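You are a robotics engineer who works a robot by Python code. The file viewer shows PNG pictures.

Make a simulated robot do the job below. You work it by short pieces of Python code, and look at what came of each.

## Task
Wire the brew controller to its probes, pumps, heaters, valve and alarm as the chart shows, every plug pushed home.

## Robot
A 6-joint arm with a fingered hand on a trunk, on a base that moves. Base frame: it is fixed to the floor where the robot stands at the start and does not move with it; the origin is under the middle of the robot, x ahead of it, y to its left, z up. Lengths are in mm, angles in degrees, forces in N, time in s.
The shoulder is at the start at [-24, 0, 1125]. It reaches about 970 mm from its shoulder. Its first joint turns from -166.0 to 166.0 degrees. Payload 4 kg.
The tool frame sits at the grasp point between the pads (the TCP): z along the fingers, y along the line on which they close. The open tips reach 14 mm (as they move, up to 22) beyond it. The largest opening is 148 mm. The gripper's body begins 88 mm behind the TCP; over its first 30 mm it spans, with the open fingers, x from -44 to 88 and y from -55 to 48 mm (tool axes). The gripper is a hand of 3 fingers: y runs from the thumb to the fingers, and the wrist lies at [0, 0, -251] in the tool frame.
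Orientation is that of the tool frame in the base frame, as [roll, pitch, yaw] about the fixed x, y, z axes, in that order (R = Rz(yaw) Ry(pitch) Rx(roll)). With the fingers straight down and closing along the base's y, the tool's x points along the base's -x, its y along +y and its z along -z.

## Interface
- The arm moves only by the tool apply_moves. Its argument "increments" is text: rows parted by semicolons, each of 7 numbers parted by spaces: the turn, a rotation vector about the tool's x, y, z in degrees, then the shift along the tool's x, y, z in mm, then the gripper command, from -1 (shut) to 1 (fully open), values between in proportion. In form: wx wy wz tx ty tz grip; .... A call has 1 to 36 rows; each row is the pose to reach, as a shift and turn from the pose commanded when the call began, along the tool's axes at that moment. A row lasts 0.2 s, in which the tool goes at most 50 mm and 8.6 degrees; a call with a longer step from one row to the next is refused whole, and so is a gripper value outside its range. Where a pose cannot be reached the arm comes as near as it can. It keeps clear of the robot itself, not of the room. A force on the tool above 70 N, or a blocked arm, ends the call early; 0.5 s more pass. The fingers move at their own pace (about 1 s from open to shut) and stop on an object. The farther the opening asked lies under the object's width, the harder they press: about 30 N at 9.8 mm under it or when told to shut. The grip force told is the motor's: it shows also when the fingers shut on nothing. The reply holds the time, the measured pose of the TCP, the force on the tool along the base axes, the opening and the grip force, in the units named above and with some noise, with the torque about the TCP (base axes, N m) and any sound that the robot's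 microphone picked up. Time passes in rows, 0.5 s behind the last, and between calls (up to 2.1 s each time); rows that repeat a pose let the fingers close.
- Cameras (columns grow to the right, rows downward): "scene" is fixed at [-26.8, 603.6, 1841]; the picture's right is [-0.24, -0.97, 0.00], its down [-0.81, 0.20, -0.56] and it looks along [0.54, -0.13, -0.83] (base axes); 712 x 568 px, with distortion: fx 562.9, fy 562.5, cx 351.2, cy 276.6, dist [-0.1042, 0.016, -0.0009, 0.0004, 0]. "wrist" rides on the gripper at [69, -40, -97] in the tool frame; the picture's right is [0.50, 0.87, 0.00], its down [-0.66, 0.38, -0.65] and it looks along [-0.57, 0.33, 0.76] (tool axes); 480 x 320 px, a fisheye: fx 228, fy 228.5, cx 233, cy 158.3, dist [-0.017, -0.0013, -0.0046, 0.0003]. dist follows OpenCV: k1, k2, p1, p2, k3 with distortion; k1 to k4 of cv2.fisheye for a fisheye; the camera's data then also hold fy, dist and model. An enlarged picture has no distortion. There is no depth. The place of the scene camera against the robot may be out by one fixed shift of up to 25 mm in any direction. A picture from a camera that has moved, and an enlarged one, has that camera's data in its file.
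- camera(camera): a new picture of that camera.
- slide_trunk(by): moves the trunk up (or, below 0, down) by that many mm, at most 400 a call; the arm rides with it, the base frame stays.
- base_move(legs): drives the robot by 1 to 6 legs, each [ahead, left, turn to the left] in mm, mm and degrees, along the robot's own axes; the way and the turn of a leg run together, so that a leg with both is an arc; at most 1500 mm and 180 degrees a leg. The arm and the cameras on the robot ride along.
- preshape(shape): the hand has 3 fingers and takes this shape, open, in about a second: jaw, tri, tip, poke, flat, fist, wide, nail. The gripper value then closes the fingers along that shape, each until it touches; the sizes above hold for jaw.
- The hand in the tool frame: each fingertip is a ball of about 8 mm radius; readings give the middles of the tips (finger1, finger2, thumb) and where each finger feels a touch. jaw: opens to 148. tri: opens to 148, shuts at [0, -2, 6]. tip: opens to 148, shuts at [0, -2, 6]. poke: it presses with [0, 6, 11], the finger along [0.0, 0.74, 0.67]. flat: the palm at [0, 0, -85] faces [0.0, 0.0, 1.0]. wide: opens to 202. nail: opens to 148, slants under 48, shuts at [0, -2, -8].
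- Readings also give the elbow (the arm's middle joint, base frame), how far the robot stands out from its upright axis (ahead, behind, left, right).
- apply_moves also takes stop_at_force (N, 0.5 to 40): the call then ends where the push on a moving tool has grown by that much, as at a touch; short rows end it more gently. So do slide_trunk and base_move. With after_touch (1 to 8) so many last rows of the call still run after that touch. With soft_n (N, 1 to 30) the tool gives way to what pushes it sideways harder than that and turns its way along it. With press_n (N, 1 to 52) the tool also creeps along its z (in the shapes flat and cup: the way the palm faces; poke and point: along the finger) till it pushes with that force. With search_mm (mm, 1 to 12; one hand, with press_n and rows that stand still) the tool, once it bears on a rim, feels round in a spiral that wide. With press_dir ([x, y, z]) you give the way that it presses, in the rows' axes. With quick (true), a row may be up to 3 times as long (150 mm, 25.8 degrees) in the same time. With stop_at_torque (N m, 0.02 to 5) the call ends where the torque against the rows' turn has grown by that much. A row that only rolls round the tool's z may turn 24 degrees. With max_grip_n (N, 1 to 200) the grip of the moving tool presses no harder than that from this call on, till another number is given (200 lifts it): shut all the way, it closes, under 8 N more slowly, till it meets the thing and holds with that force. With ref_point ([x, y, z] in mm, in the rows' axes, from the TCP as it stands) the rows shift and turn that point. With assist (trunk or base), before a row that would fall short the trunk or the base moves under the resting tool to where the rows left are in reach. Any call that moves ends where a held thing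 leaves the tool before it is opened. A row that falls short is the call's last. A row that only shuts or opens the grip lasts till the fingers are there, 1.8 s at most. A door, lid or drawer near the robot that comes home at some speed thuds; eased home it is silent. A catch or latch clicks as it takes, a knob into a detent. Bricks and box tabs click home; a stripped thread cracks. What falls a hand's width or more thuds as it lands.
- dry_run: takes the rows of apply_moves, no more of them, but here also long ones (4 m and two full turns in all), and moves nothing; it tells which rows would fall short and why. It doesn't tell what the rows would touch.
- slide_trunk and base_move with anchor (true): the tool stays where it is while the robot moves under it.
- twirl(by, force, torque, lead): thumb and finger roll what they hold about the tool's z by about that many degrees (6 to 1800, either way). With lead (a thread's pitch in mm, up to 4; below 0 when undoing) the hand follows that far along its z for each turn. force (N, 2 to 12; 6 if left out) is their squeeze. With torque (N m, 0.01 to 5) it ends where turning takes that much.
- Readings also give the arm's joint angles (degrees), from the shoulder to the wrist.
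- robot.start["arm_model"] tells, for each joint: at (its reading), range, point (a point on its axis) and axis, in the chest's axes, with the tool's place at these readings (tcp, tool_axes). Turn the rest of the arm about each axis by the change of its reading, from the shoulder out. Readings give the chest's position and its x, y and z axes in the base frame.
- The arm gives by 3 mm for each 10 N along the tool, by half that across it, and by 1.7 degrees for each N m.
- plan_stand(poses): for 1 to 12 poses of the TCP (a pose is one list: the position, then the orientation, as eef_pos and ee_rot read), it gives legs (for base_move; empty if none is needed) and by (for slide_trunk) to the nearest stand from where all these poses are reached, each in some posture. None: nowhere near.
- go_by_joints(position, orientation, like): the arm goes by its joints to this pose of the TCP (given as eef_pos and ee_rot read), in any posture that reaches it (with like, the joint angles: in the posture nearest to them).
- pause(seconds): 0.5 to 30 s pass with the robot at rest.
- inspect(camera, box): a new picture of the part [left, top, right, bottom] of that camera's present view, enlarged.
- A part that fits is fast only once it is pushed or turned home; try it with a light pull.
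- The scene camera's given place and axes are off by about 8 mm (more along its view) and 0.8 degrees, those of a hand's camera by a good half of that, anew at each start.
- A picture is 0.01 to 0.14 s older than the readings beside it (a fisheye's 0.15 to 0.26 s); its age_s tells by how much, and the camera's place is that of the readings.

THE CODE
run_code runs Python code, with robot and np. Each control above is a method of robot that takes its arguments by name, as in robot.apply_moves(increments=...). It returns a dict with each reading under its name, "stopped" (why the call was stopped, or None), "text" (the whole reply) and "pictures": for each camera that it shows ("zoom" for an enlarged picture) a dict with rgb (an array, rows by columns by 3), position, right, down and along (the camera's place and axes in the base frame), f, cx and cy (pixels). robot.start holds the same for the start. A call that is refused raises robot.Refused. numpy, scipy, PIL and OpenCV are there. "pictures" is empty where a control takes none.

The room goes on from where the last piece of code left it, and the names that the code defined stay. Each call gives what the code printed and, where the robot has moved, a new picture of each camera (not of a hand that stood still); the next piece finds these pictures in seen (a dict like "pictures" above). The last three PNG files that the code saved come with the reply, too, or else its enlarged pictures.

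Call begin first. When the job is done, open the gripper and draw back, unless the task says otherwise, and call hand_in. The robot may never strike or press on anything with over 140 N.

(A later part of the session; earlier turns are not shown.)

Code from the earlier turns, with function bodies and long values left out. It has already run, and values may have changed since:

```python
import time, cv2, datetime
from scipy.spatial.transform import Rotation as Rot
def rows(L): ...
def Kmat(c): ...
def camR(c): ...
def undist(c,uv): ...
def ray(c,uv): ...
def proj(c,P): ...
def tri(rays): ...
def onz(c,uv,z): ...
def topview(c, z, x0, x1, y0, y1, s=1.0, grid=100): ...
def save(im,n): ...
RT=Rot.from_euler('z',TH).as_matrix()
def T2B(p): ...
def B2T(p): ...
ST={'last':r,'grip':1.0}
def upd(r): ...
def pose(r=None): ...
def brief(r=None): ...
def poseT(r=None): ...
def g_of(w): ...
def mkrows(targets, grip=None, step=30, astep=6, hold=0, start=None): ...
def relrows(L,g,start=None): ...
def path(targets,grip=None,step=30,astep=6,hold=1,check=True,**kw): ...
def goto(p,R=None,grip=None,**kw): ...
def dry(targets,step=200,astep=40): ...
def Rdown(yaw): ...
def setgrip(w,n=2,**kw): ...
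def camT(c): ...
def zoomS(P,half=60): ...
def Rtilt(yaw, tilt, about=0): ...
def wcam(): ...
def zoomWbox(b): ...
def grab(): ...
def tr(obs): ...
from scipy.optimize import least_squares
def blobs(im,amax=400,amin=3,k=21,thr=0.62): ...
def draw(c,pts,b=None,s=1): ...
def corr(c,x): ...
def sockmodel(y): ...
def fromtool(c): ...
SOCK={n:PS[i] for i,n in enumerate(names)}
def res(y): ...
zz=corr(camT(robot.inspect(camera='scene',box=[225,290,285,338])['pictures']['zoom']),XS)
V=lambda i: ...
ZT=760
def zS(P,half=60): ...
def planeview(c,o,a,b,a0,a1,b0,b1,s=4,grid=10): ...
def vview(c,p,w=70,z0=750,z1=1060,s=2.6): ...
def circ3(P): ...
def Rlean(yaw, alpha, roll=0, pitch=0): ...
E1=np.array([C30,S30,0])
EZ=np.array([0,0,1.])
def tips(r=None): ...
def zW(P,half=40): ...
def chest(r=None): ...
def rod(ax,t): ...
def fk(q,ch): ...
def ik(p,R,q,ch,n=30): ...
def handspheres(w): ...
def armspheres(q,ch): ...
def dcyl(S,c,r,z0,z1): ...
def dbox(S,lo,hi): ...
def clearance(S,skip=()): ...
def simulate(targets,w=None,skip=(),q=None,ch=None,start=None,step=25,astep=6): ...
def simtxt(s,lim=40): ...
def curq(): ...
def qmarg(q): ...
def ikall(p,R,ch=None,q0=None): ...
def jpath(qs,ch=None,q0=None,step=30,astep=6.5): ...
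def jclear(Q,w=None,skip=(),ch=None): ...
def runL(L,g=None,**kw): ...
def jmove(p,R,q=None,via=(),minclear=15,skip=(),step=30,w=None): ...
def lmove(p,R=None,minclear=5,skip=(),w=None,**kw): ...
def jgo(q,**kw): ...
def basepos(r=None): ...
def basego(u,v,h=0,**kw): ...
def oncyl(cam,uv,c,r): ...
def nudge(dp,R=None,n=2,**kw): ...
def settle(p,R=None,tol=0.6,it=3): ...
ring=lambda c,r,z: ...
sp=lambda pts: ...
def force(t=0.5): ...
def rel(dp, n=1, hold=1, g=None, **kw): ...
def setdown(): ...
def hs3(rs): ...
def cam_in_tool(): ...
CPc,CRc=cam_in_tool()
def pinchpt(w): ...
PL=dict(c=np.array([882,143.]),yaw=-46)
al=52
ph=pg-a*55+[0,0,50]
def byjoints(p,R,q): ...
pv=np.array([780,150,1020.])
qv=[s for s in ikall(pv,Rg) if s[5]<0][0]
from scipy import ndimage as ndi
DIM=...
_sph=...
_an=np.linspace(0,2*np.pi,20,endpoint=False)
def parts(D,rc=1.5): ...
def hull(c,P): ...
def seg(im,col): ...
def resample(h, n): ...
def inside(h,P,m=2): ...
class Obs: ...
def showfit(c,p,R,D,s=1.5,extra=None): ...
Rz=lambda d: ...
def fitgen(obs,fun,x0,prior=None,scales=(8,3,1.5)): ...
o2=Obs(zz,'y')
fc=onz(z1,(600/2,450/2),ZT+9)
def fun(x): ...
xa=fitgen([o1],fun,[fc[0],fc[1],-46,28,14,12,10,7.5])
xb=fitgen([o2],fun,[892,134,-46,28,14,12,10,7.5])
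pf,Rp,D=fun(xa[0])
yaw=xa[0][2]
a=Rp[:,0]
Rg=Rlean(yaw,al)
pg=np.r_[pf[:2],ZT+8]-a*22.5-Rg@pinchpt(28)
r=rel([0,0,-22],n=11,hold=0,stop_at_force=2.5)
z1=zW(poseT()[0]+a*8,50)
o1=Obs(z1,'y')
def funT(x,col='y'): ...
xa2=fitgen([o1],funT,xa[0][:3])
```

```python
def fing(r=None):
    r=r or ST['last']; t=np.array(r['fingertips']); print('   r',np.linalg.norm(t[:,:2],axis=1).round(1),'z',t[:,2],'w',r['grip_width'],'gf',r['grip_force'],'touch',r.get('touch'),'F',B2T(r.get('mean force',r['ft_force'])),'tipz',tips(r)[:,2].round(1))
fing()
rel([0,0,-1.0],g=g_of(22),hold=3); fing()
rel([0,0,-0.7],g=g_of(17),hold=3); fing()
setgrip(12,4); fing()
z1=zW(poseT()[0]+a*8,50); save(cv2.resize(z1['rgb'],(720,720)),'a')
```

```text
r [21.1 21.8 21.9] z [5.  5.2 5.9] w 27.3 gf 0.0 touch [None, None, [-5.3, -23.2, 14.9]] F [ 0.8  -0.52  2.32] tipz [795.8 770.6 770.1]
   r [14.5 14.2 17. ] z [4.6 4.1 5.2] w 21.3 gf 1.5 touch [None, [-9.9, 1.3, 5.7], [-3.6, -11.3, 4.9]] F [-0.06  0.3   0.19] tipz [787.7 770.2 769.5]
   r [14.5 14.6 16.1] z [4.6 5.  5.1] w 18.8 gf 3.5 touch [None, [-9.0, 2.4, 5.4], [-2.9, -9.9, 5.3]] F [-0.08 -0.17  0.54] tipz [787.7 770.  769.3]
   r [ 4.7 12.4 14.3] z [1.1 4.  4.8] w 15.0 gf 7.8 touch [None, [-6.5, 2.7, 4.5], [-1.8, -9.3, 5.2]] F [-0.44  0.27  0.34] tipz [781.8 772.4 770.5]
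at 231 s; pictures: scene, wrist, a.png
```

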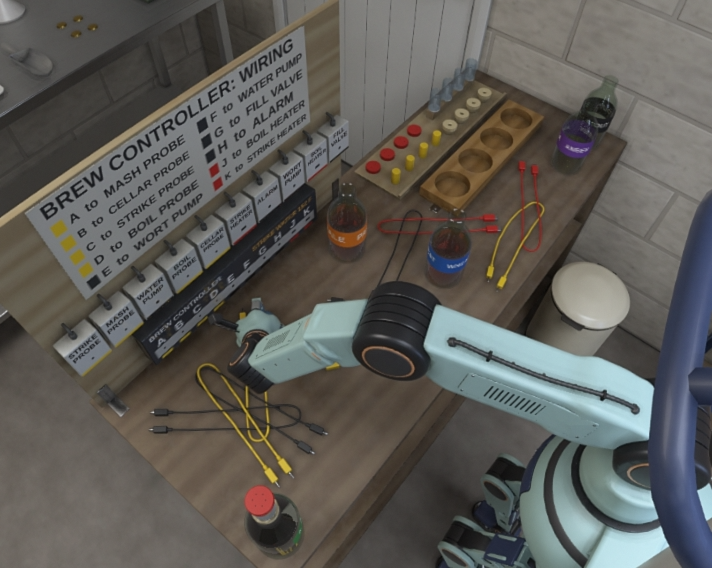

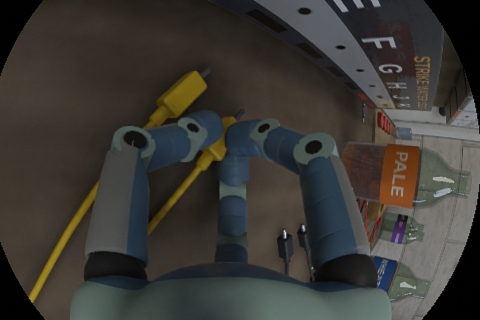

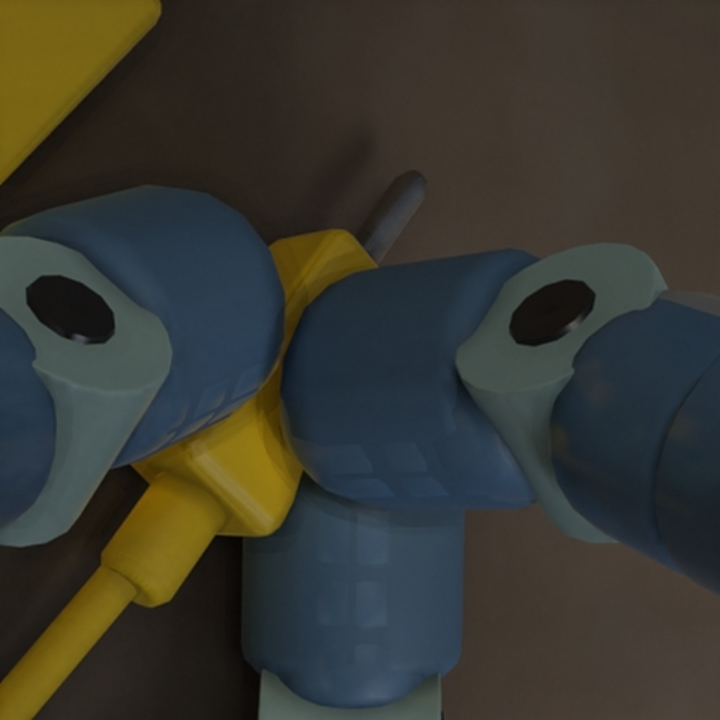

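```python
print(ST['last']['fingertips'])
rel([0,0,20],n=5,hold=2); fing(); print(ST['last']['stopped'],ST['last']['fingertips'])
def inhand(half=42):
    p,R=poseT(); return zW(p+R@(E1*5+EZ*12),half)
za=inhand()
setgrip(7,4); fing(); print(ST['last']['fingertips']); zb=inhand()
setgrip(0,5); fing(); print(ST['last']['fingertips']); zc_=inhand()
save(np.clip(np.hstack([cv2.resize(z['rgb'],(600,600)) for z in (za,zb,zc_)])*1.5,0,255).astype(np.uint8),'a')
```

```text
[[4.3, 1.8, 1.1], [-10.0, 7.4, 4.0], [0.3, -14.3, 4.8]]
   r [ 2.5 12.4 14.3] z [-1.2  4.   4.8] w 15.3 gf 9.5 touch [None, [-7.9, 2.2, 4.2], [-1.7, -10.1, 5.2]] F [-0.29  0.2  -0.07] tipz [801.8 792.7 790.7]
None [[2.2, 1.1, -1.2], [-10.0, 7.4, 4.0], [0.3, -14.3, 4.8]]
   r [ 1.  11.9 14.3] z [-1.4  4.4  4.8] w 14.1 gf 16.7 touch [[-5.2, -1.1, 5.9], [-8.2, 1.6, 5.0], [-1.9, -10.3, 5.0]] F [-0.04 -0.11 -0.12] tipz [799.2 791.3 790.7]
[[-0.9, -0.4, -1.4], [-10.6, 5.4, 4.4], [0.3, -14.3, 4.8]]
   r [ 1.  11.9 14.3] z [-1.4  4.4  4.8] w 13.9 gf 21.3 touch [[-4.9, -1.6, 5.3], [-7.9, 1.7, 5.5], [-2.1, -8.6, 5.0]] F [ 0.04 -0.12 -0.41] tipz [799.2 791.3 790.7]
[[-0.9, -0.4, -1.4], [-10.6, 5.4, 4.4], [0.3, -14.3, 4.8]]
at 235 s; pictures: scene, wrist, a.png
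```

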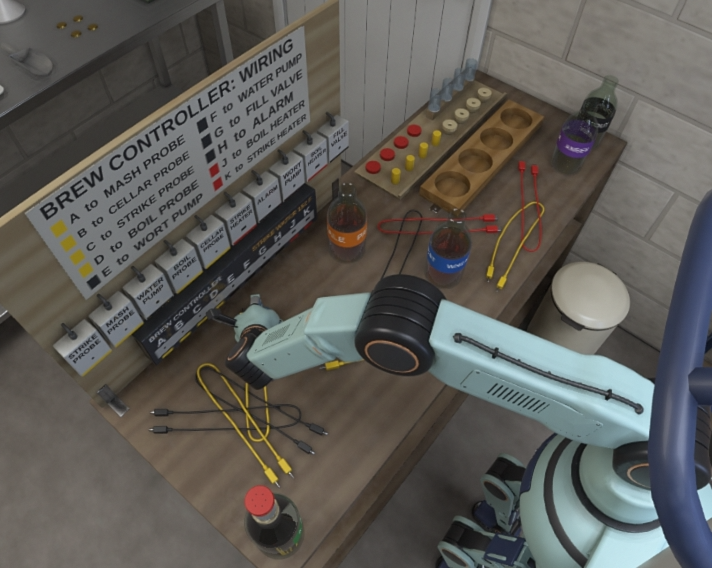

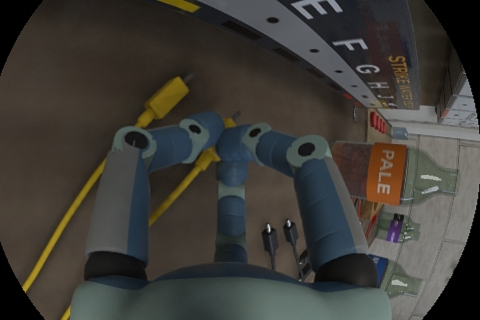

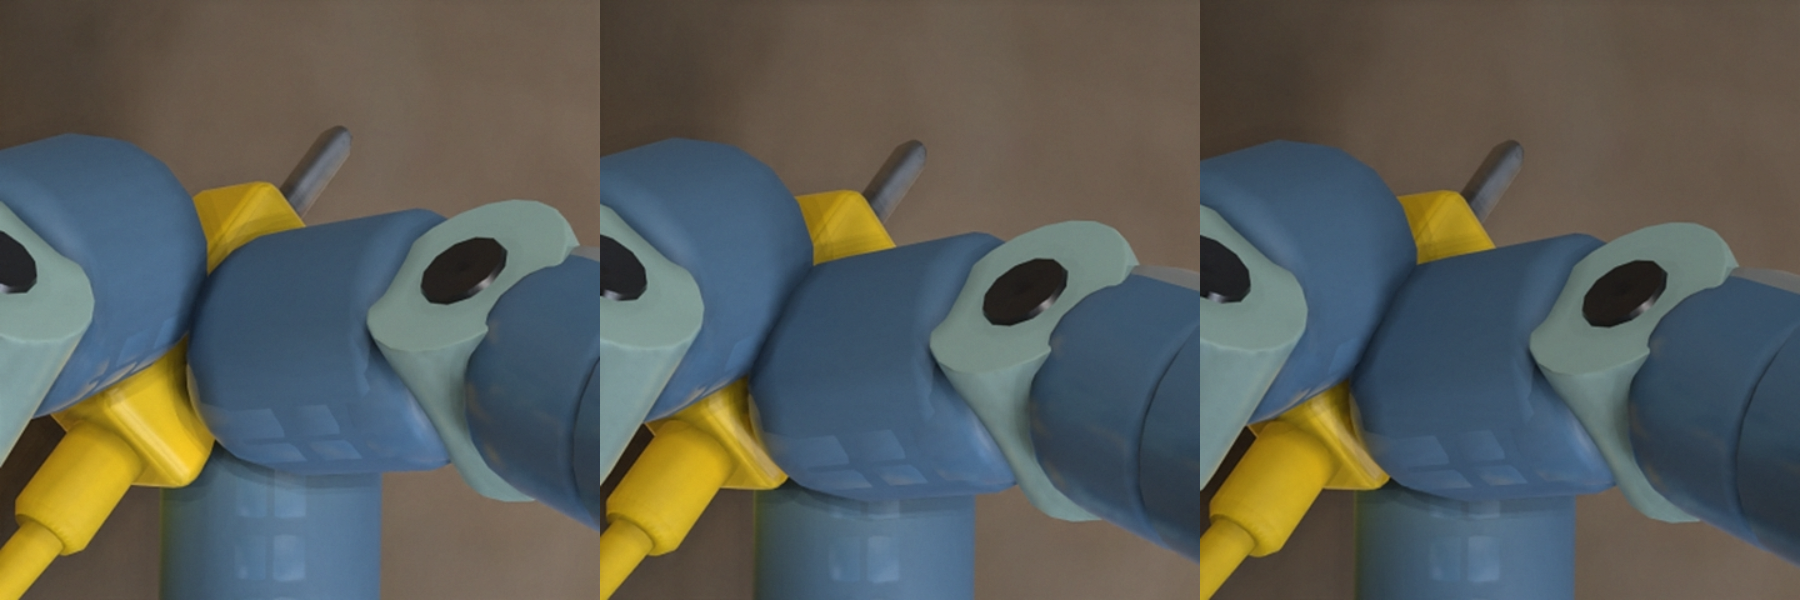

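```python
def seg(im,col):
    f=cv2.GaussianBlur(im.astype(np.float32),(0,0),0.9); Rr,G,B=f[...,0],f[...,1],f[...,2]; s=Rr+G+B+10
    fin=((B-Rr)/s>0.10)|((G-Rr)/s>0.045)
    fin=ndi.binary_opening(fin,iterations=3); fin=ndi.binary_dilation(ndi.binary_fill_holes(fin) if False else fin,iterations=5)
    grey=((Rr-B)/s<0.045)
    if col=='y': m=((Rr+G)/2-B)>0.5*((Rr+G)/2)+3
    elif col=='r': m=(Rr-(G+B)/2)>0.48*Rr+3
    else: m=grey
    m=ndi.binary_opening(ndi.binary_closing(m,iterations=1),iterations=1)
    grey=ndi.binary_opening(ndi.binary_closing(grey,iterations=1),iterations=1)
    return m,fin,grey
def sdt(m):
    sd=ndi.distance_transform_edt(~m)-ndi.distance_transform_edt(m); sd-=0.5*np.sign(sd); return cv2.GaussianBlur(sd.astype(np.float32),(0,0),0.8)
class Obs:
    def __init__(s,c,col,pin=False):
        s.c=c; s.m,s.fin,s.grey=seg(c['rgb'],col); s.pin=pin
        s.sd=sdt(s.m|s.fin if pin else s.m); s.sp=sdt(s.grey|s.m) if pin else None
    def pts(s,p,R,D):
        H=[hull(s.c,Q@R.T+p) for Q in parts(D)]; return H,[resample(H[0],120),resample(H[1],36),resample(H[3],48)]
    def valid(s,p,R,D):
        H,P=s.pts(p,R,D); v0=~inside(H[1],P[0])&~inside(H[3],P[0],3)&~inside(H[2],P[0]); v1=~inside(H[0],P[1])&~inside(H[2],P[1]); v2=~inside(H[0],P[2],4)&s.pin; P=np.vstack(P); v=np.r_[v0,v1,v2]
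        h,w=s.m.shape; I=P.round().astype(int); ok=(I[:,0]>1)&(I[:,0]<w-2)&(I[:,1]>1)&(I[:,1]<h-2); I=np.clip(I,0,[w-1,h-1])
        return v&ok&~ndi.binary_dilation(s.fin,iterations=3)[I[:,1],I[:,0]]
    def res(s,p,R,D,v):
        P=np.vstack(s.pts(p,R,D)[1]); e=ndi.map_coordinates(s.sd,[P[:,1],P[:,0]],order=1,mode='nearest')
        if s.pin: e[156:]=ndi.map_coordinates(s.sp,[P[156:,1],P[156:,0]],order=1,mode='nearest')
        return e[v]
def toolcam(c):
    # the same picture with its camera in tool axes (fixed mount)
    c=dict(c); c['position']=CPc.copy(); c['right'],c['down'],c['along']=CRc.T; return c
def fithand(c,col,p0,R0,sp=2.0,sr=(4,8,5)):
    o=Obs(toolcam(c),col,pin=True); D=DIM[col]; ctr=np.array([-20.,0,0])
    def fun(x):
        R=R0@Rot.from_rotvec(np.radians(x[3:])).as_matrix(); return p0+R0@(ctr+x[:3])-R@ctr,R,D
    x,med,fr,n=fitgen([o],fun,np.zeros(6),prior=lambda x:np.r_[x[:3]/sp,x[3:]/np.array(sr)]*1.0,scales=(15,6,2.5,1.5))
    p,R,_=fun(x); return p,R,(x,med,fr,n),o
Rl=Rlean(0,52); P0=pinchpt(12)+Rl.T@np.array([21,0,-3]); R0_=Rl.T
ims=[]
for z in (za,zb,zc_):
    p,R,inf,o=fithand(z,'y',P0,R0_); print(p,inf,'tip',p+R[:,0]*14); ims.append(showfit(toolcam(z),p,R,DIM['y'],s=1.25))
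ims[0]=cv2.resize(np.dstack([o.m,o.grey,o.fin]).astype(np.uint8)*255,(600,600))
save(np.hstack(ims),'a')
```

```text
[ 0.55  1.18 23.59] (array([-2.15, -1.64, -1.74, -6.07, -0.91,  2.52]), np.float32(0.63572323), np.float64(0.7323943661971831), 71) tip [ 8.45  5.02 34.49]
[-1.9   0.37 24.67] (array([-2.83, -1.37, -2.73, -2.05,  3.98,  0.36]), np.float32(0.4212253), np.float64(0.7777777777777778), 63) tip [ 4.92  4.23 36.27]
[-2.03  0.38 24.84] (array([-2.75, -1.56, -2.77, -1.82,  4.46,  0.71]), np.float32(0.33646953), np.float64(0.7868852459016393), 61) tip [ 4.74  4.11 36.51]
at 235 s; pictures: a.png
```

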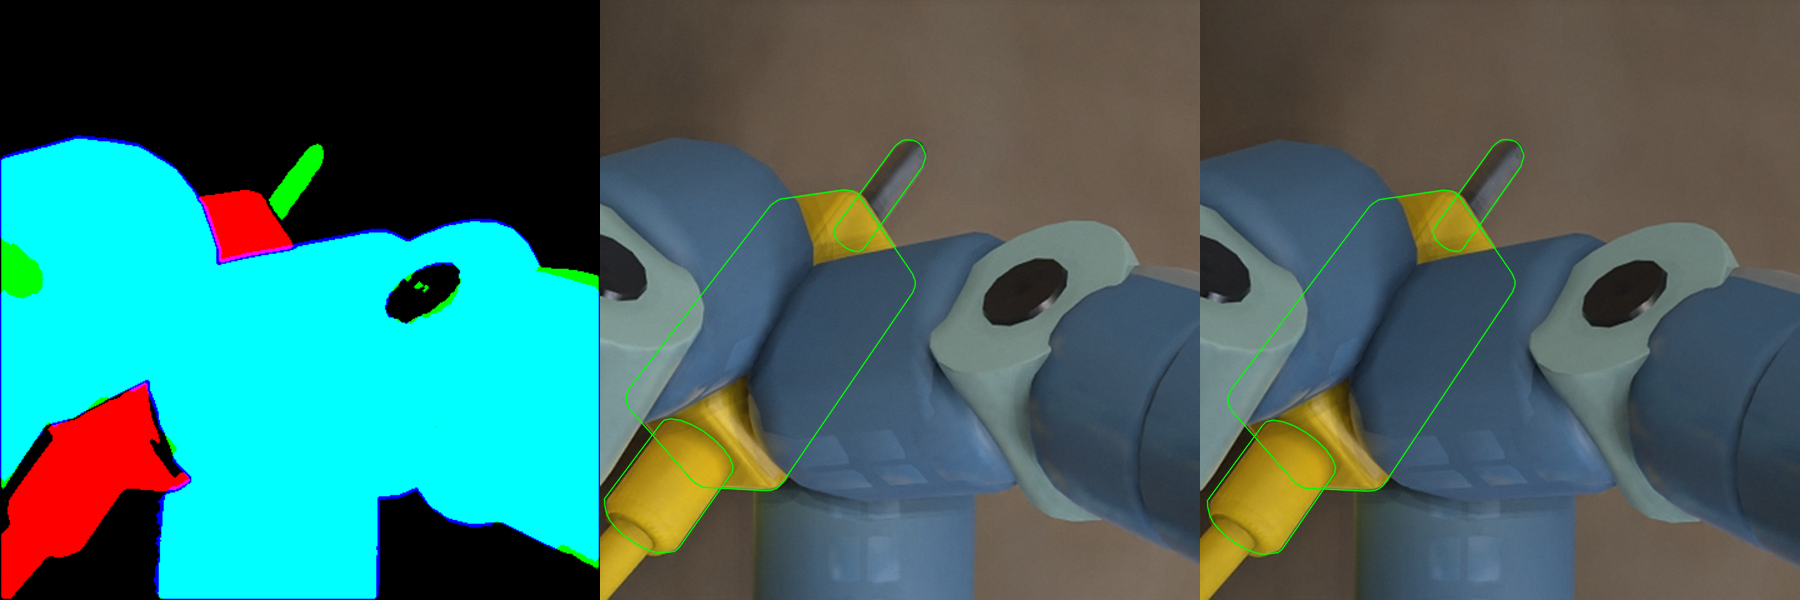

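```python
HP=dict(p=p,R=R,col='y'); 
def toolfor(tipw,Rw=np.eye(3)):
    Rt=Rw@HP['R'].T; tip=HP['p']+HP['R'][:,0]*DIM[HP['col']]['Lp']; return np.array(tipw,float)-Rt@tip,Rt
def tipnow():
    p,R=poseT(); return p+R@(HP['p']+HP['R'][:,0]*DIM[HP['col']]['Lp'])
name='D'; S=SOCK[name].copy()
pp,Rt=toolfor(S-[18,0,0]); p0,R0=poseT()
tg=[(p0+[-15,0,40],R0),(pp-[15,0,0],Rt),(pp,Rt)]
print(simtxt(simulate(tg,w=10)),simtxt(simulate(tg+[(pp+[32,0,0],Rt)],w=10)))
path(tg,step=15); settle(pp,Rt); f0=force(); brief(); fing()
z1=zW((tipnow()+S)/2,40); p,R=poseT()
pw=p+R@HP['p']; save(showfit(z1,pw,R@HP['R'],DIM['y'],s=2,extra=[S]),'a')
```

```text
q [-13.  54.   0.  92.  23. -31.  48.] err 0.0 jump 10 marg 52 clear {'ctrl': 33} q [-12.  57.   0.  84.  25. -26.  45.] err 0.0 jump 10 marg 52 clear {'board': 39, 'ctrl': 1, 'mods': 36}
STOPPED: stopped in row 2: the held thing left the tool; the commanded pose is now the measured one
t 241.3 T-pos [895.86 194.8  844.2 ] F [-0.2   0.04 -0.03] w 0.0 gf 30.5 stop None J [-13.1, 53.7, 0.0, 91.8, 22.4, -31.0, 48.5]
   r [5.2 6.3 6.7] z [5.8 6.4 6. ] w 0.0 gf 30.5 touch None F [-0.2   0.04 -0.03] tipz [845.2 837.2 838.3]
at 241 s; pictures: scene, wrist, a.png
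```

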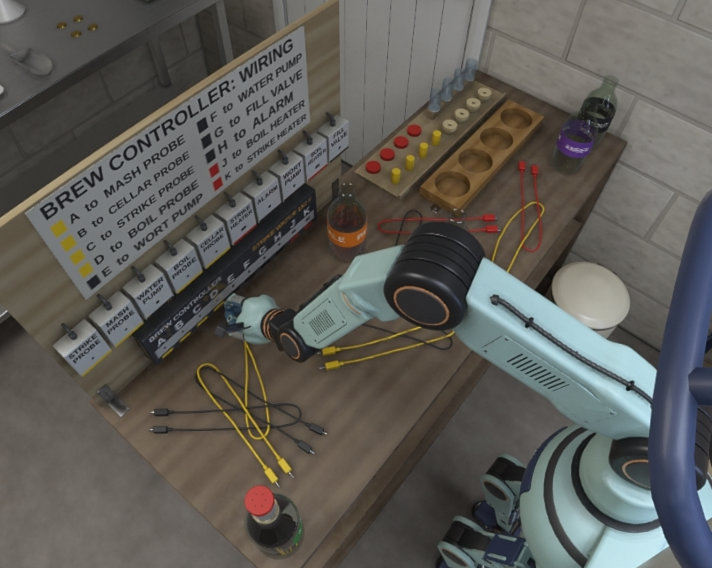

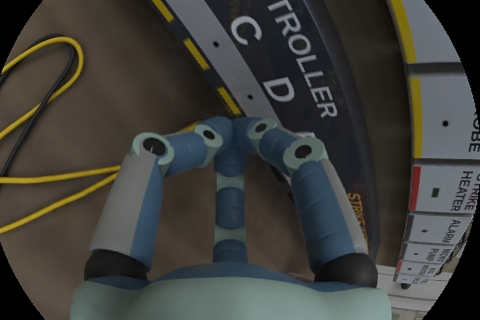

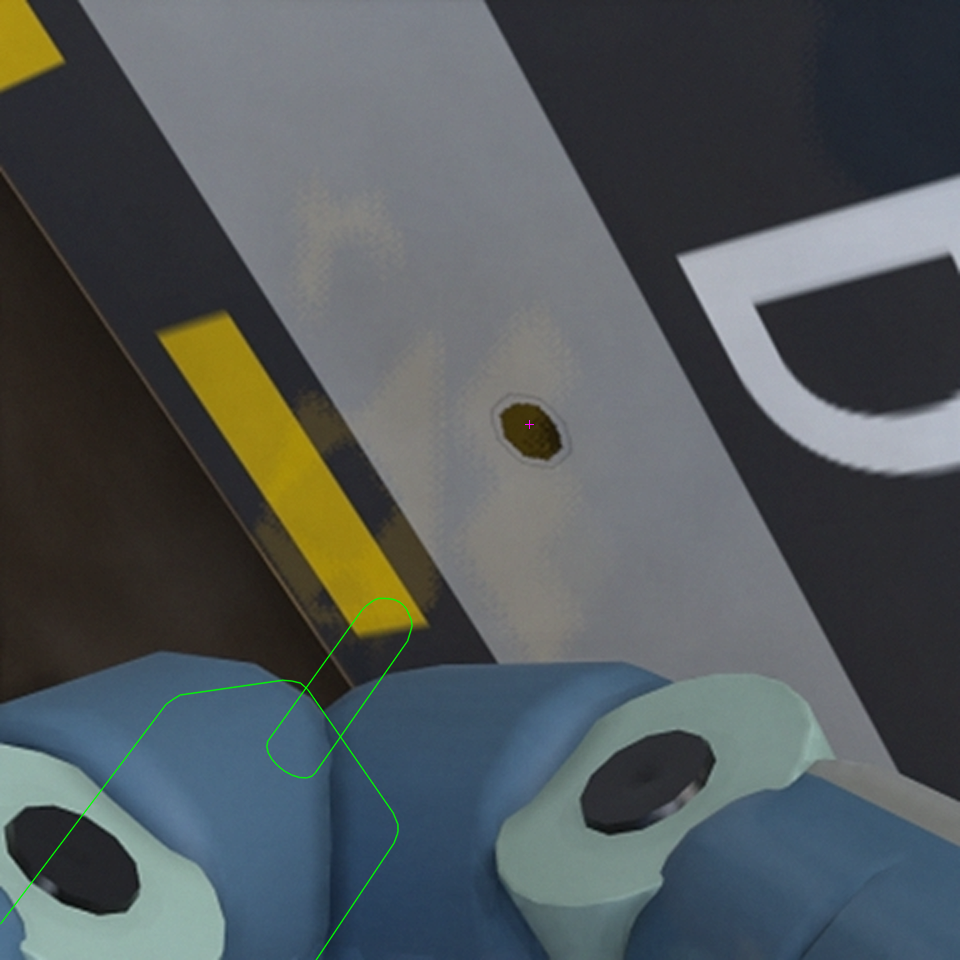

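```python
class Halt(Exception): pass
def path(targets,grip=None,step=30,astep=6,hold=1,check=True,**kw):
    L,g=mkrows(targets,grip,step,astep,hold); ST['grip']=g
    while L:
        n=min(len(L),26); ch,L=L[:n],L[n:]
        r=upd(robot.apply_moves(increments=relrows(ch,g),**kw))
        if r['stopped']:
            if 'stop_at_force' in kw and 'as much as was asked' in r['stopped']: print('touch stop'); break
            raise Halt(r['stopped'])
        if check and np.linalg.norm(poseT()[0]-ch[-1][0])>8 and 'press_n' not in kw: raise Halt('short by %s'%(poseT()[0]-ch[-1][0]))
    return r
p,R=poseT(); lmove(p+[-50,0,10]); setgrip(70); upd(robot.pause(seconds=0.5))
z1=zW([880,160,766],75)
def topW(c,ctr,h=60,z=None,s=5): return planeview(c,np.array([0,0,ZT+12. if z is None else z]),np.array([0,-1.,0]),np.array([-1.,0,0]),-ctr[1]-h,-ctr[1]+h,-ctr[0]-h,-ctr[0]+h,s,10)
save(np.hstack([cv2.resize(z1['rgb'],(600,600)),topW(z1,[880,160])]),'a')
```

```text
at 244 s; pictures: scene, wrist, a.png
```

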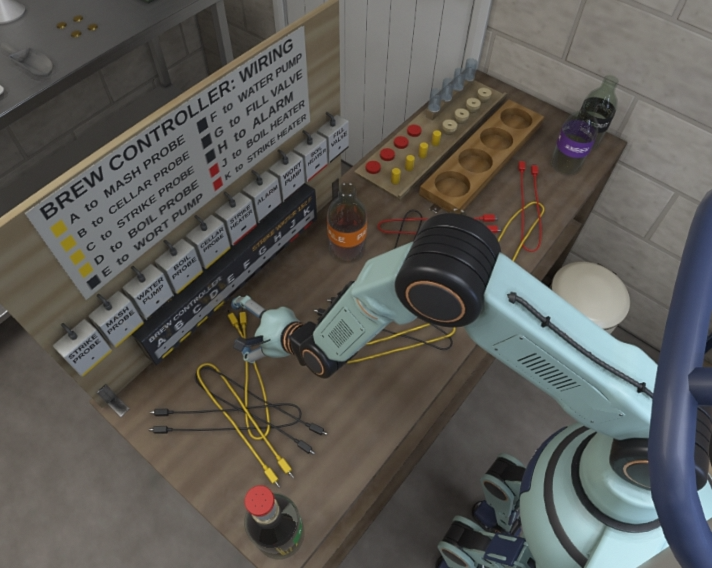

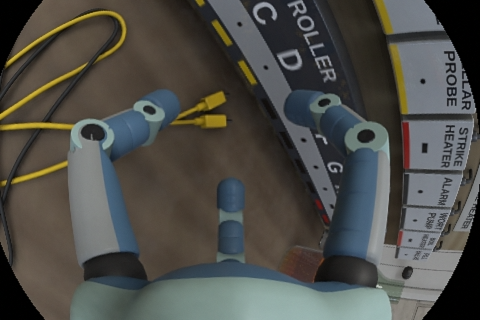

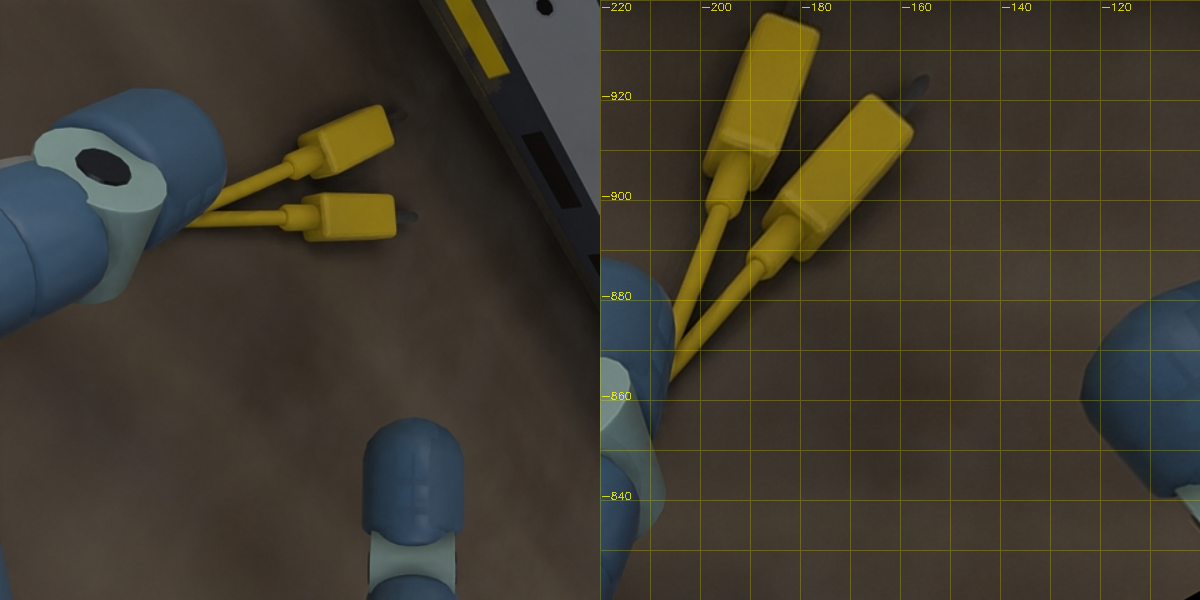

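```python
setgrip(24); Rg=Rlean(0,52)
pg=np.array([835,100,ZT+10])-Rg@pinchpt(24)
lmove(pg+[0,0,40],Rg); settle(pg+[0,0,6],Rg)
def tinfo():
    r=ST['last']; p,R=poseT(); t=np.array(r['fingertips']); out=[]
    for i,tc in enumerate(r.get('touch') or []):
        if tc is not None: out.append((i,(R@(np.array(tc)-t[i])).round(1).tolist(),round((p+R@tc)[2],1)))
    print('   z',p[2],'F',B2T(r.get('mean force',r['ft_force'])),'tipz',tips()[:,2].round(1),'r',np.linalg.norm(t[:,:2],axis=1).round(1),'w',r['grip_width'],'gf',r['grip_force'],out)
for i in range(9):
    rel([0,0,-1.5],hold=3); tinfo()
    if B2T(ST['last']['mean force'])[2]>16: break
```

```text
z 786.5 F [ 0.1   0.17 -0.13] tipz [798.4 774.8 775.6] r [19.6 20.2 20.1] w 24.5 gf 0.1 []
   z 783.9 F [ 0.25 -0.39 -0.15] tipz [795.8 772.2 773. ] r [19.6 20.2 20.1] w 24.5 gf 0.1 []
   z 782.7 F [-0.08  0.26 -0.27] tipz [794.6 771.  771.8] r [19.6 20.2 20.1] w 24.5 gf 0.1 []
   z 780.9 F [ 0.04 -0.22 -0.12] tipz [792.8 769.2 770. ] r [19.6 20.2 20.1] w 24.5 gf 0.0 []
   z 780.3 F [0.25 0.61 2.37] tipz [792.3 768.6 769.4] r [19.6 20.2 20.1] w 24.2 gf 0.0 [(2, [3.9, -1.6, -10.3], np.float64(759.1))]
   z 780.3 F [-0.69  2.15  5.38] tipz [792.2 768.6 768.7] r [19.6 20.2 19.4] w 23.5 gf 0.1 [(2, [3.7, -1.2, -8.6], np.float64(760.0))]
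   z 780.0 F [-1.02  1.75  7.78] tipz [792.  768.2 770.2] r [19.6 20.2 18.6] w 24.6 gf 0.0 [(1, [-1.4, -2.5, -9.7], np.float64(758.5)), (2, [6.3, 0.0, -11.7], np.float64(758.5))]
   z 779.8 F [-2.19  0.78 11.04] tipz [791.8 768.  768.6] r [19.6 20.2 19.8] w 22.7 gf 0.0 [(1, [-0.7, -2.1, -8.0], np.float64(760.0)), (2, [4.8, -1.9, -9.1], np.float64(759.6))]
   z 779.9 F [-2.57 -0.12 14.07] tipz [791.9 769.  769.3] r [19.6 20.2 19.3] w 24.7 gf 0.0 [(1, [1.9, -2.3, -8.6], np.float64(760.4)), (2, [3.5, -0.9, -9.6], np.float64(759.7))]
at 259 s; pictures: scene, wrist
```

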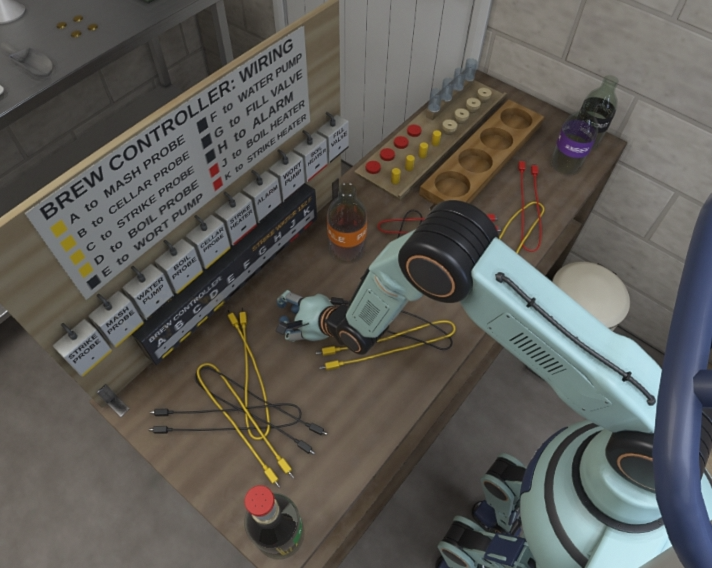

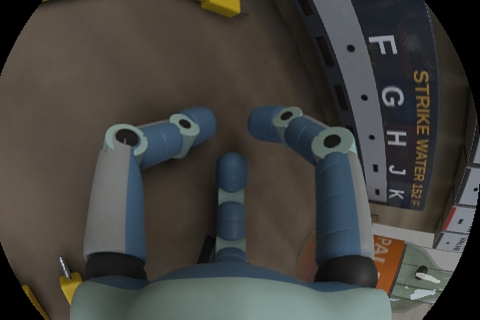

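```python
rel([0,0,40],n=4)
def avec(yaw): return np.array([np.cos(np.radians(yaw)),np.sin(np.radians(yaw)),0.])
def funT(col): return lambda x:(np.array([x[0],x[1],ZT+DIM[col]['H']/2]),Rz(x[2]),DIM[col])
def coarse(o,col,x0,dp=9,da=12,sp=3,sa=6):
    best=None; f=funT(col)
    for dy in np.arange(-da,da+1,sa):
        x=np.array([x0[0],x0[1],x0[2]+dy]); v=o.valid(*f(x))
        for du in np.arange(-dp,dp+1,sp):
            for dv in np.arange(-dp,dp+1,sp):
                xx=x+[du,dv,0]; e=np.minimum(np.abs(o.res(*f(xx),v)),15).mean()
                if best is None or e<best[0]: best=(e,xx)
    return best[1]
def fittable(c,col,x0,**kw):
    o=Obs(c,col); x,med,fr,n=fitgen([o],funT(col),coarse(o,col,x0,**kw)); return x,med,fr,n
def hoverpose(x,al,back=55,up=50):
    Rg=Rlean(x[2],al); a=avec(x[2]); pg=np.r_[x[:2],ZT+9.3]-a*22-Rg@pinchpt(24); return pg-a*back+[0,0,up],pg,Rg
xp=np.array([722,114,53.]); ph,pg,Rg=hoverpose(xp,52)
setgrip(70); p0,R0=poseT()
tg=[(p0+[-40,0,50],R0),(ph,Rg)]; print(simtxt(simulate(tg+[(pg,Rg)],w=26)))
for s in ikall(ph,Rg): print(s.round(0))
```

```text
q [ 16.  54.   0. 109. -76. -51.  73.] err 0.0 jump 12 marg 26 clear {'table': 1}
[ 23.  47.   0. 115. -84. -53.  74.]
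[  23.   47.    0.  115.   96.   53. -106.]
at 261 s; pictures: scene, wrist
```

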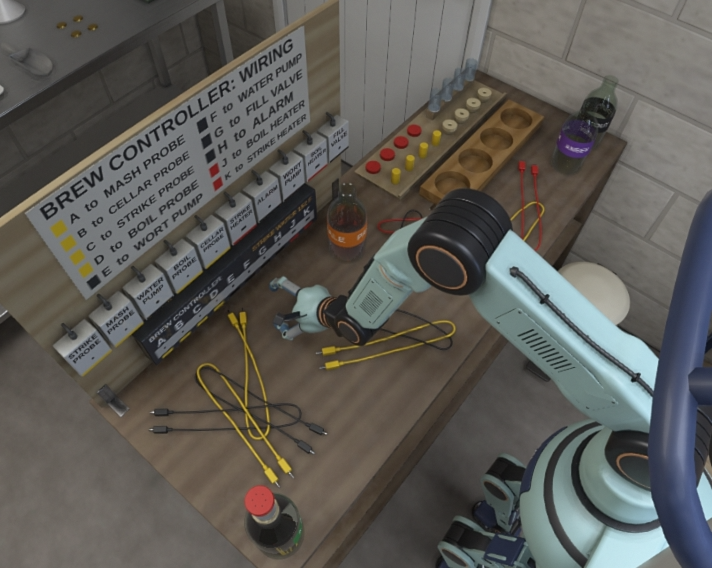

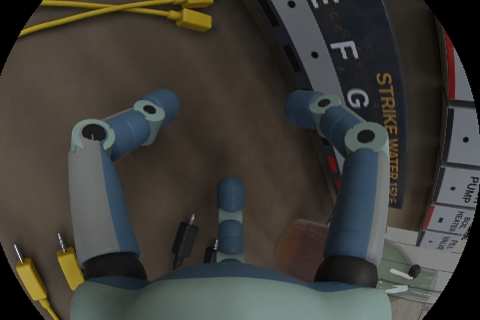

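```python
def sceneplug(col,x0,show=None,**kw):
    ctr=np.r_[x0[:2],ZT+6]-avec(x0[2])*14; z=zS(ctr,30); x,med,fr,n=fittable(z,col,x0,**kw); print('scene fit',x,round(float(med),2),round(fr,2),n)
    if show: save(showfit(z,*funT(col)(x),s=1),show)
    return x
xp=sceneplug('y',[727,114,53.]); ph,pg,Rg=hoverpose(xp,52)
path([(p0+[-40,0,50],R0),(ph,Rg)]); settle(ph,Rg,tol=1.5); force()
z1=zW(np.r_[xp[:2],ZT+6]-avec(xp[2])*14,45); xw,med,fr,n=fittable(z1,'y',xp); print(xw,med,fr,n)
save(showfit(z1,*funT('y')(xw),s=1.2),'a')
```

```text
scene fit [721.04 122.1   50.2 ] 0.49 1.0 123
[722.69 123.45  49.97] 0.4172999 1.0 117
at 265 s; pictures: scene, wrist, a.png
```

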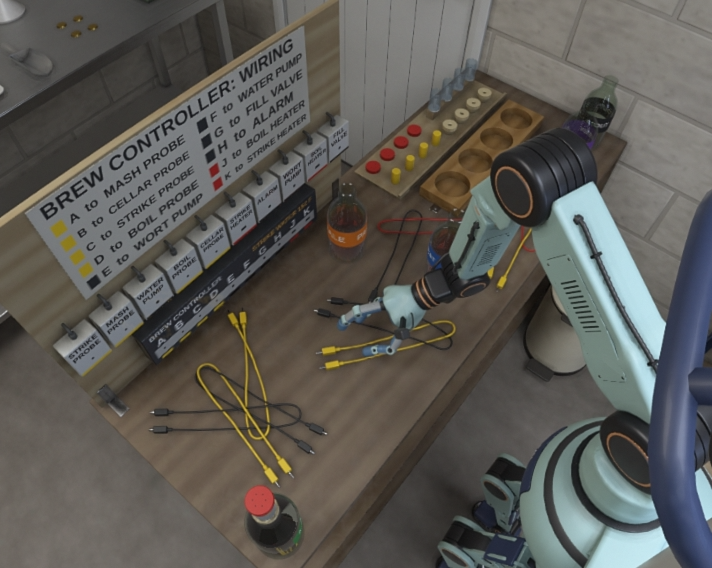

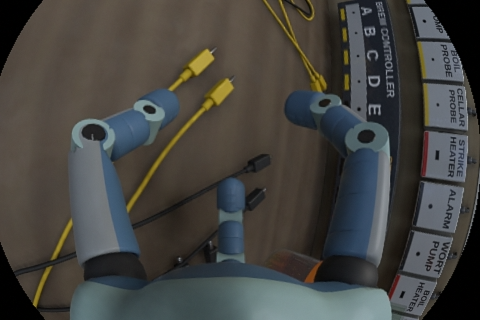

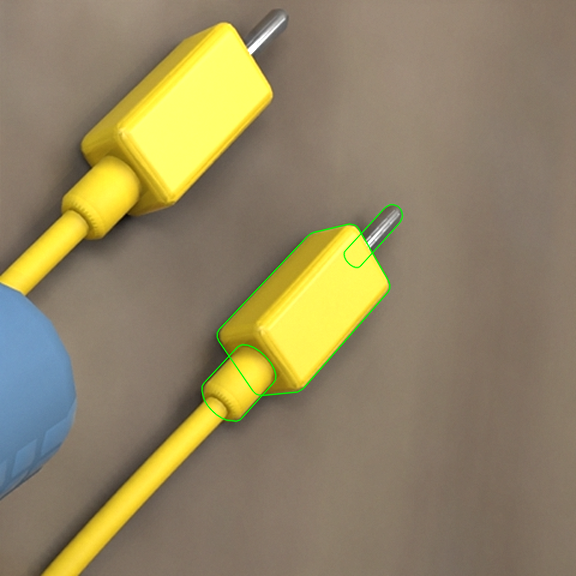

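```python
ph,pg,Rg=hoverpose(xw,52); setgrip(25)
lmove(pg+[0,0,22],Rg); settle(pg+[0,0,15],Rg)
r=rel([0,0,-20],n=10,hold=0,stop_at_force=3); print(r['stopped']); force(); tinfo()
rel([0,0,-3],hold=3); tinfo()
for w,dz in ((21,-0.7),(17,-0.7),(13,-0.5)):
    rel([0,0,dz],g=g_of(w),hold=4); tinfo()
z0=inhand(); 
rel([0,0,12],n=4,hold=3); tinfo(); z1=inhand()
Rl=Rlean(0,52); P0=pinchpt(12)+Rl.T@np.array([20,0,-4.5]); R0_=Rl.T
def handinfo(z,col='y',p0=None,R0=None):
    p,R,inf,o=fithand(z,col,P0 if p0 is None else p0,R0_ if R0 is None else R0); t=np.array(ST['last']['fingertips'])
    print('fit',inf[0],round(float(inf[1]),2),round(inf[2],2),inf[3],'fingers in plug axes',((t-p)@R).round(1).tolist())
    return p,R,showfit(toolcam(z),p,R,DIM[col],s=1.25)
p,R,i0=handinfo(z0); p,R,i1=handinfo(z1); save(np.hstack([i0,i1]),'a')
```

```text
stopped in row 9: the force on the tool changed by as much as was asked; the commanded pose now lies on the row's line, as far along as the tool got
   z 781.4 F [-0.05 -0.34  1.46] tipz [793.1 770.4 770.9] r [19.5 19.4 20.3] w 23.7 gf 0.1 [(2, [4.0, 2.1, -10.6], np.float64(760.2))]
   z 779.8 F [-0.24  1.2   7.22] tipz [791.5 768.8 769.8] r [19.5 19.4 18.7] w 25.3 gf 0.1 [(1, [1.6, -2.2, -9.1], np.float64(759.7)), (2, [3.8, 4.1, -9.6], np.float64(760.2))]
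   z 778.5 F [-0.87 -0.19  2.93] tipz [787.1 769.5 769.8] r [14.9 14.6 15.2] w 18.4 gf 1.1 [(1, [-4.2, 1.2, -3.2], np.float64(766.3)), (2, [5.6, 0.6, -6.6], np.float64(763.3))]
   z 778.6 F [-1.02 -0.2   3.62] tipz [785.5 769.3 769.9] r [13.4 15.4 15.2] w 16.4 gf 1.5 [(1, [-5.1, 4.1, 1.0], np.float64(770.3)), (2, [4.7, 1.4, -7.6], np.float64(762.4))]
   z 776.5 F [-0.5   0.18  4.57] tipz [779.2 770.1 768.9] r [ 4.9 13.7 12.9] w 15.4 gf 8.1 [(1, [-4.8, 4.3, 0.1], np.float64(770.1)), (2, [4.5, -0.7, -3.8], np.float64(765.1))]
   z 787.3 F [-0.12 -0.56 -0.48] tipz [793.8 779.5 777.1] r [10.1 13.  16.6] w 15.7 gf 4.1 [(1, [-3.8, 3.4, -0.3], np.float64(779.2)), (2, [5.6, -3.9, 1.1], np.float64(778.2))]
fit [ 0.72 -1.87  2.59 -5.82 -0.94  3.87] 0.45 0.75 67 fingers in plug axes [[-12.7, -0.1, 17.7], [-22.4, -9.5, 2.4], [-21.4, 15.9, 2.5]]
fit [ 0.39 -1.07  1.52  0.   -1.68 -0.02] 0.73 0.74 58 fingers in plug axes [[-12.2, 1.4, 18.5], [-21.3, -10.1, 4.4], [-22.1, 15.1, 2.0]]
at 279 s; pictures: scene, wrist, a.png
```

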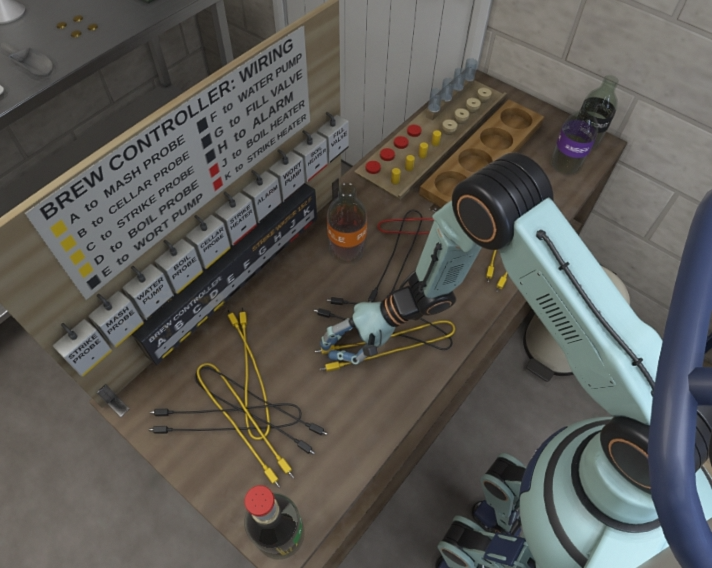

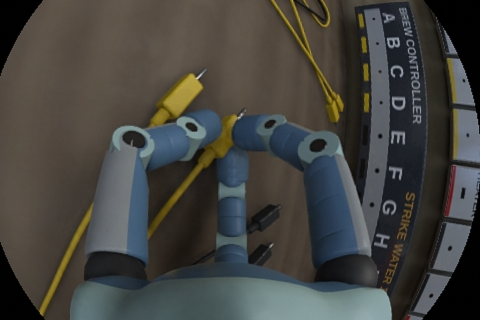

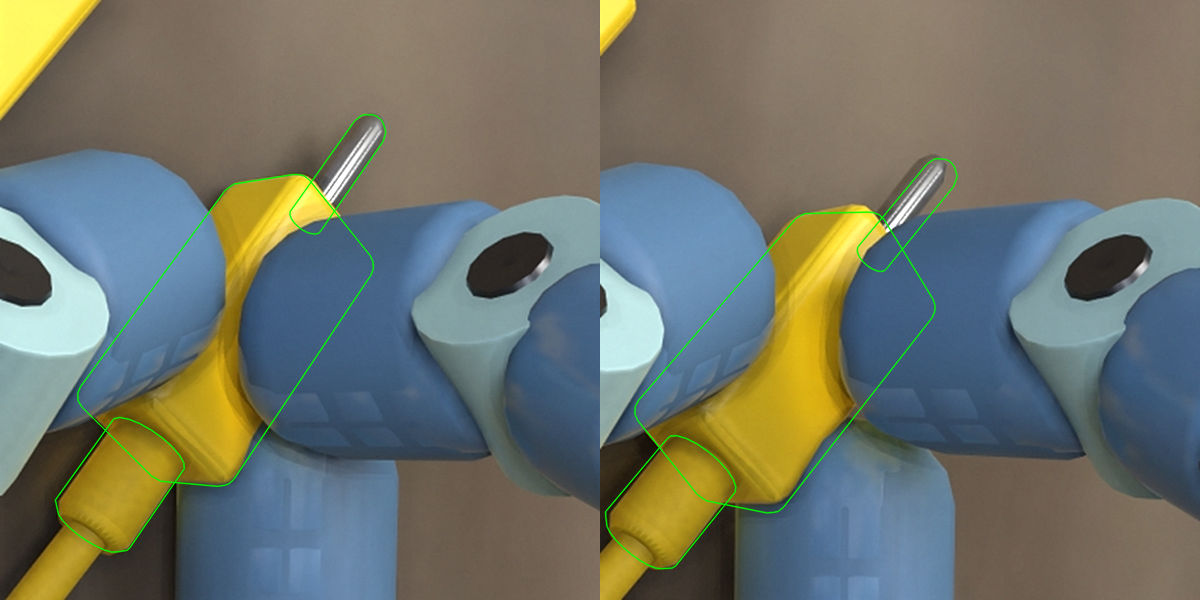

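```python
ims=[]
for F,T in ((6,4),(6,12),(10,4),(10,12)):
    r=setgrip(0,3,max_grip_n=F); print(F,r['stopped']); r=upd(robot.pause(seconds=T)); tinfo()
    if r['stopped']: print(r['stopped']); break
    p,R,im=handinfo(inhand()); ims.append(cv2.resize(im,(480,480)))
save(np.hstack(ims),'a')
```

```text
6 None
   z 787.2 F [ 0.22 -0.03 -0.03] tipz [793.4 778.8 777.6] r [10.6 14.2 16.1] w 15.3 gf 3.2 [(1, [-5.6, 4.1, -1.1], np.float64(777.7)), (2, [5.2, -4.6, -0.6], np.float64(777.0))]
fit [ 0.38 -0.33  2.04 -3.54  0.3  -0.57] 0.86 0.74 61 fingers in plug axes [[-11.7, -0.2, 18.0], [-21.4, -12.2, 2.5], [-21.8, 14.1, 3.0]]
6 None
   z 787.2 F [ 0.05 -0.05 -0.1 ] tipz [793.4 778.8 777.6] r [10.6 14.2 16.1] w 15.3 gf 3.0 [(1, [-4.6, 5.0, -1.3], np.float64(777.5)), (2, [5.5, -4.8, 0.6], np.float64(778.3))]
fit [ 0.3  -0.2   2.27 -3.5   0.45 -0.71] 0.84 0.75 60 fingers in plug axes [[-11.7, -0.3, 17.8], [-21.3, -12.3, 2.3], [-21.8, 14.0, 2.7]]
10 None
   z 787.2 F [ 0.07 -0.06 -0.11] tipz [791.5 780.  777.3] r [ 7.7 13.5 14.5] w 14.5 gf 3.9 [(1, [-4.4, 4.1, -1.6], np.float64(778.4)), (2, [2.9, -4.3, 0.8], np.float64(778.2))]
fit [ 0.78 -0.84  1.06 -4.94  1.13  0.78] 0.51 0.75 63 fingers in plug axes [[-14.7, -1.4, 17.1], [-21.6, -11.7, 4.4], [-20.4, 13.1, 3.9]]
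10 None
   z 787.2 F [-0.07 -0.1  -0.08] tipz [791.5 780.  777.3] r [ 7.7 13.5 14.5] w 14.5 gf 4.1 [(1, [-4.5, 3.0, -0.6], np.float64(779.4)), (2, [2.6, -4.7, 0.3], np.float64(777.7))]
fit [  0.96  -1.17   1.03 -61.02   0.11   0.15] 0.73 0.69 59 fingers in plug axes [[-14.6, -14.7, 8.7], [-21.6, -10.1, -6.9], [-20.7, 4.1, 13.3]]
at 314 s; pictures: scene, wrist, a.png
```

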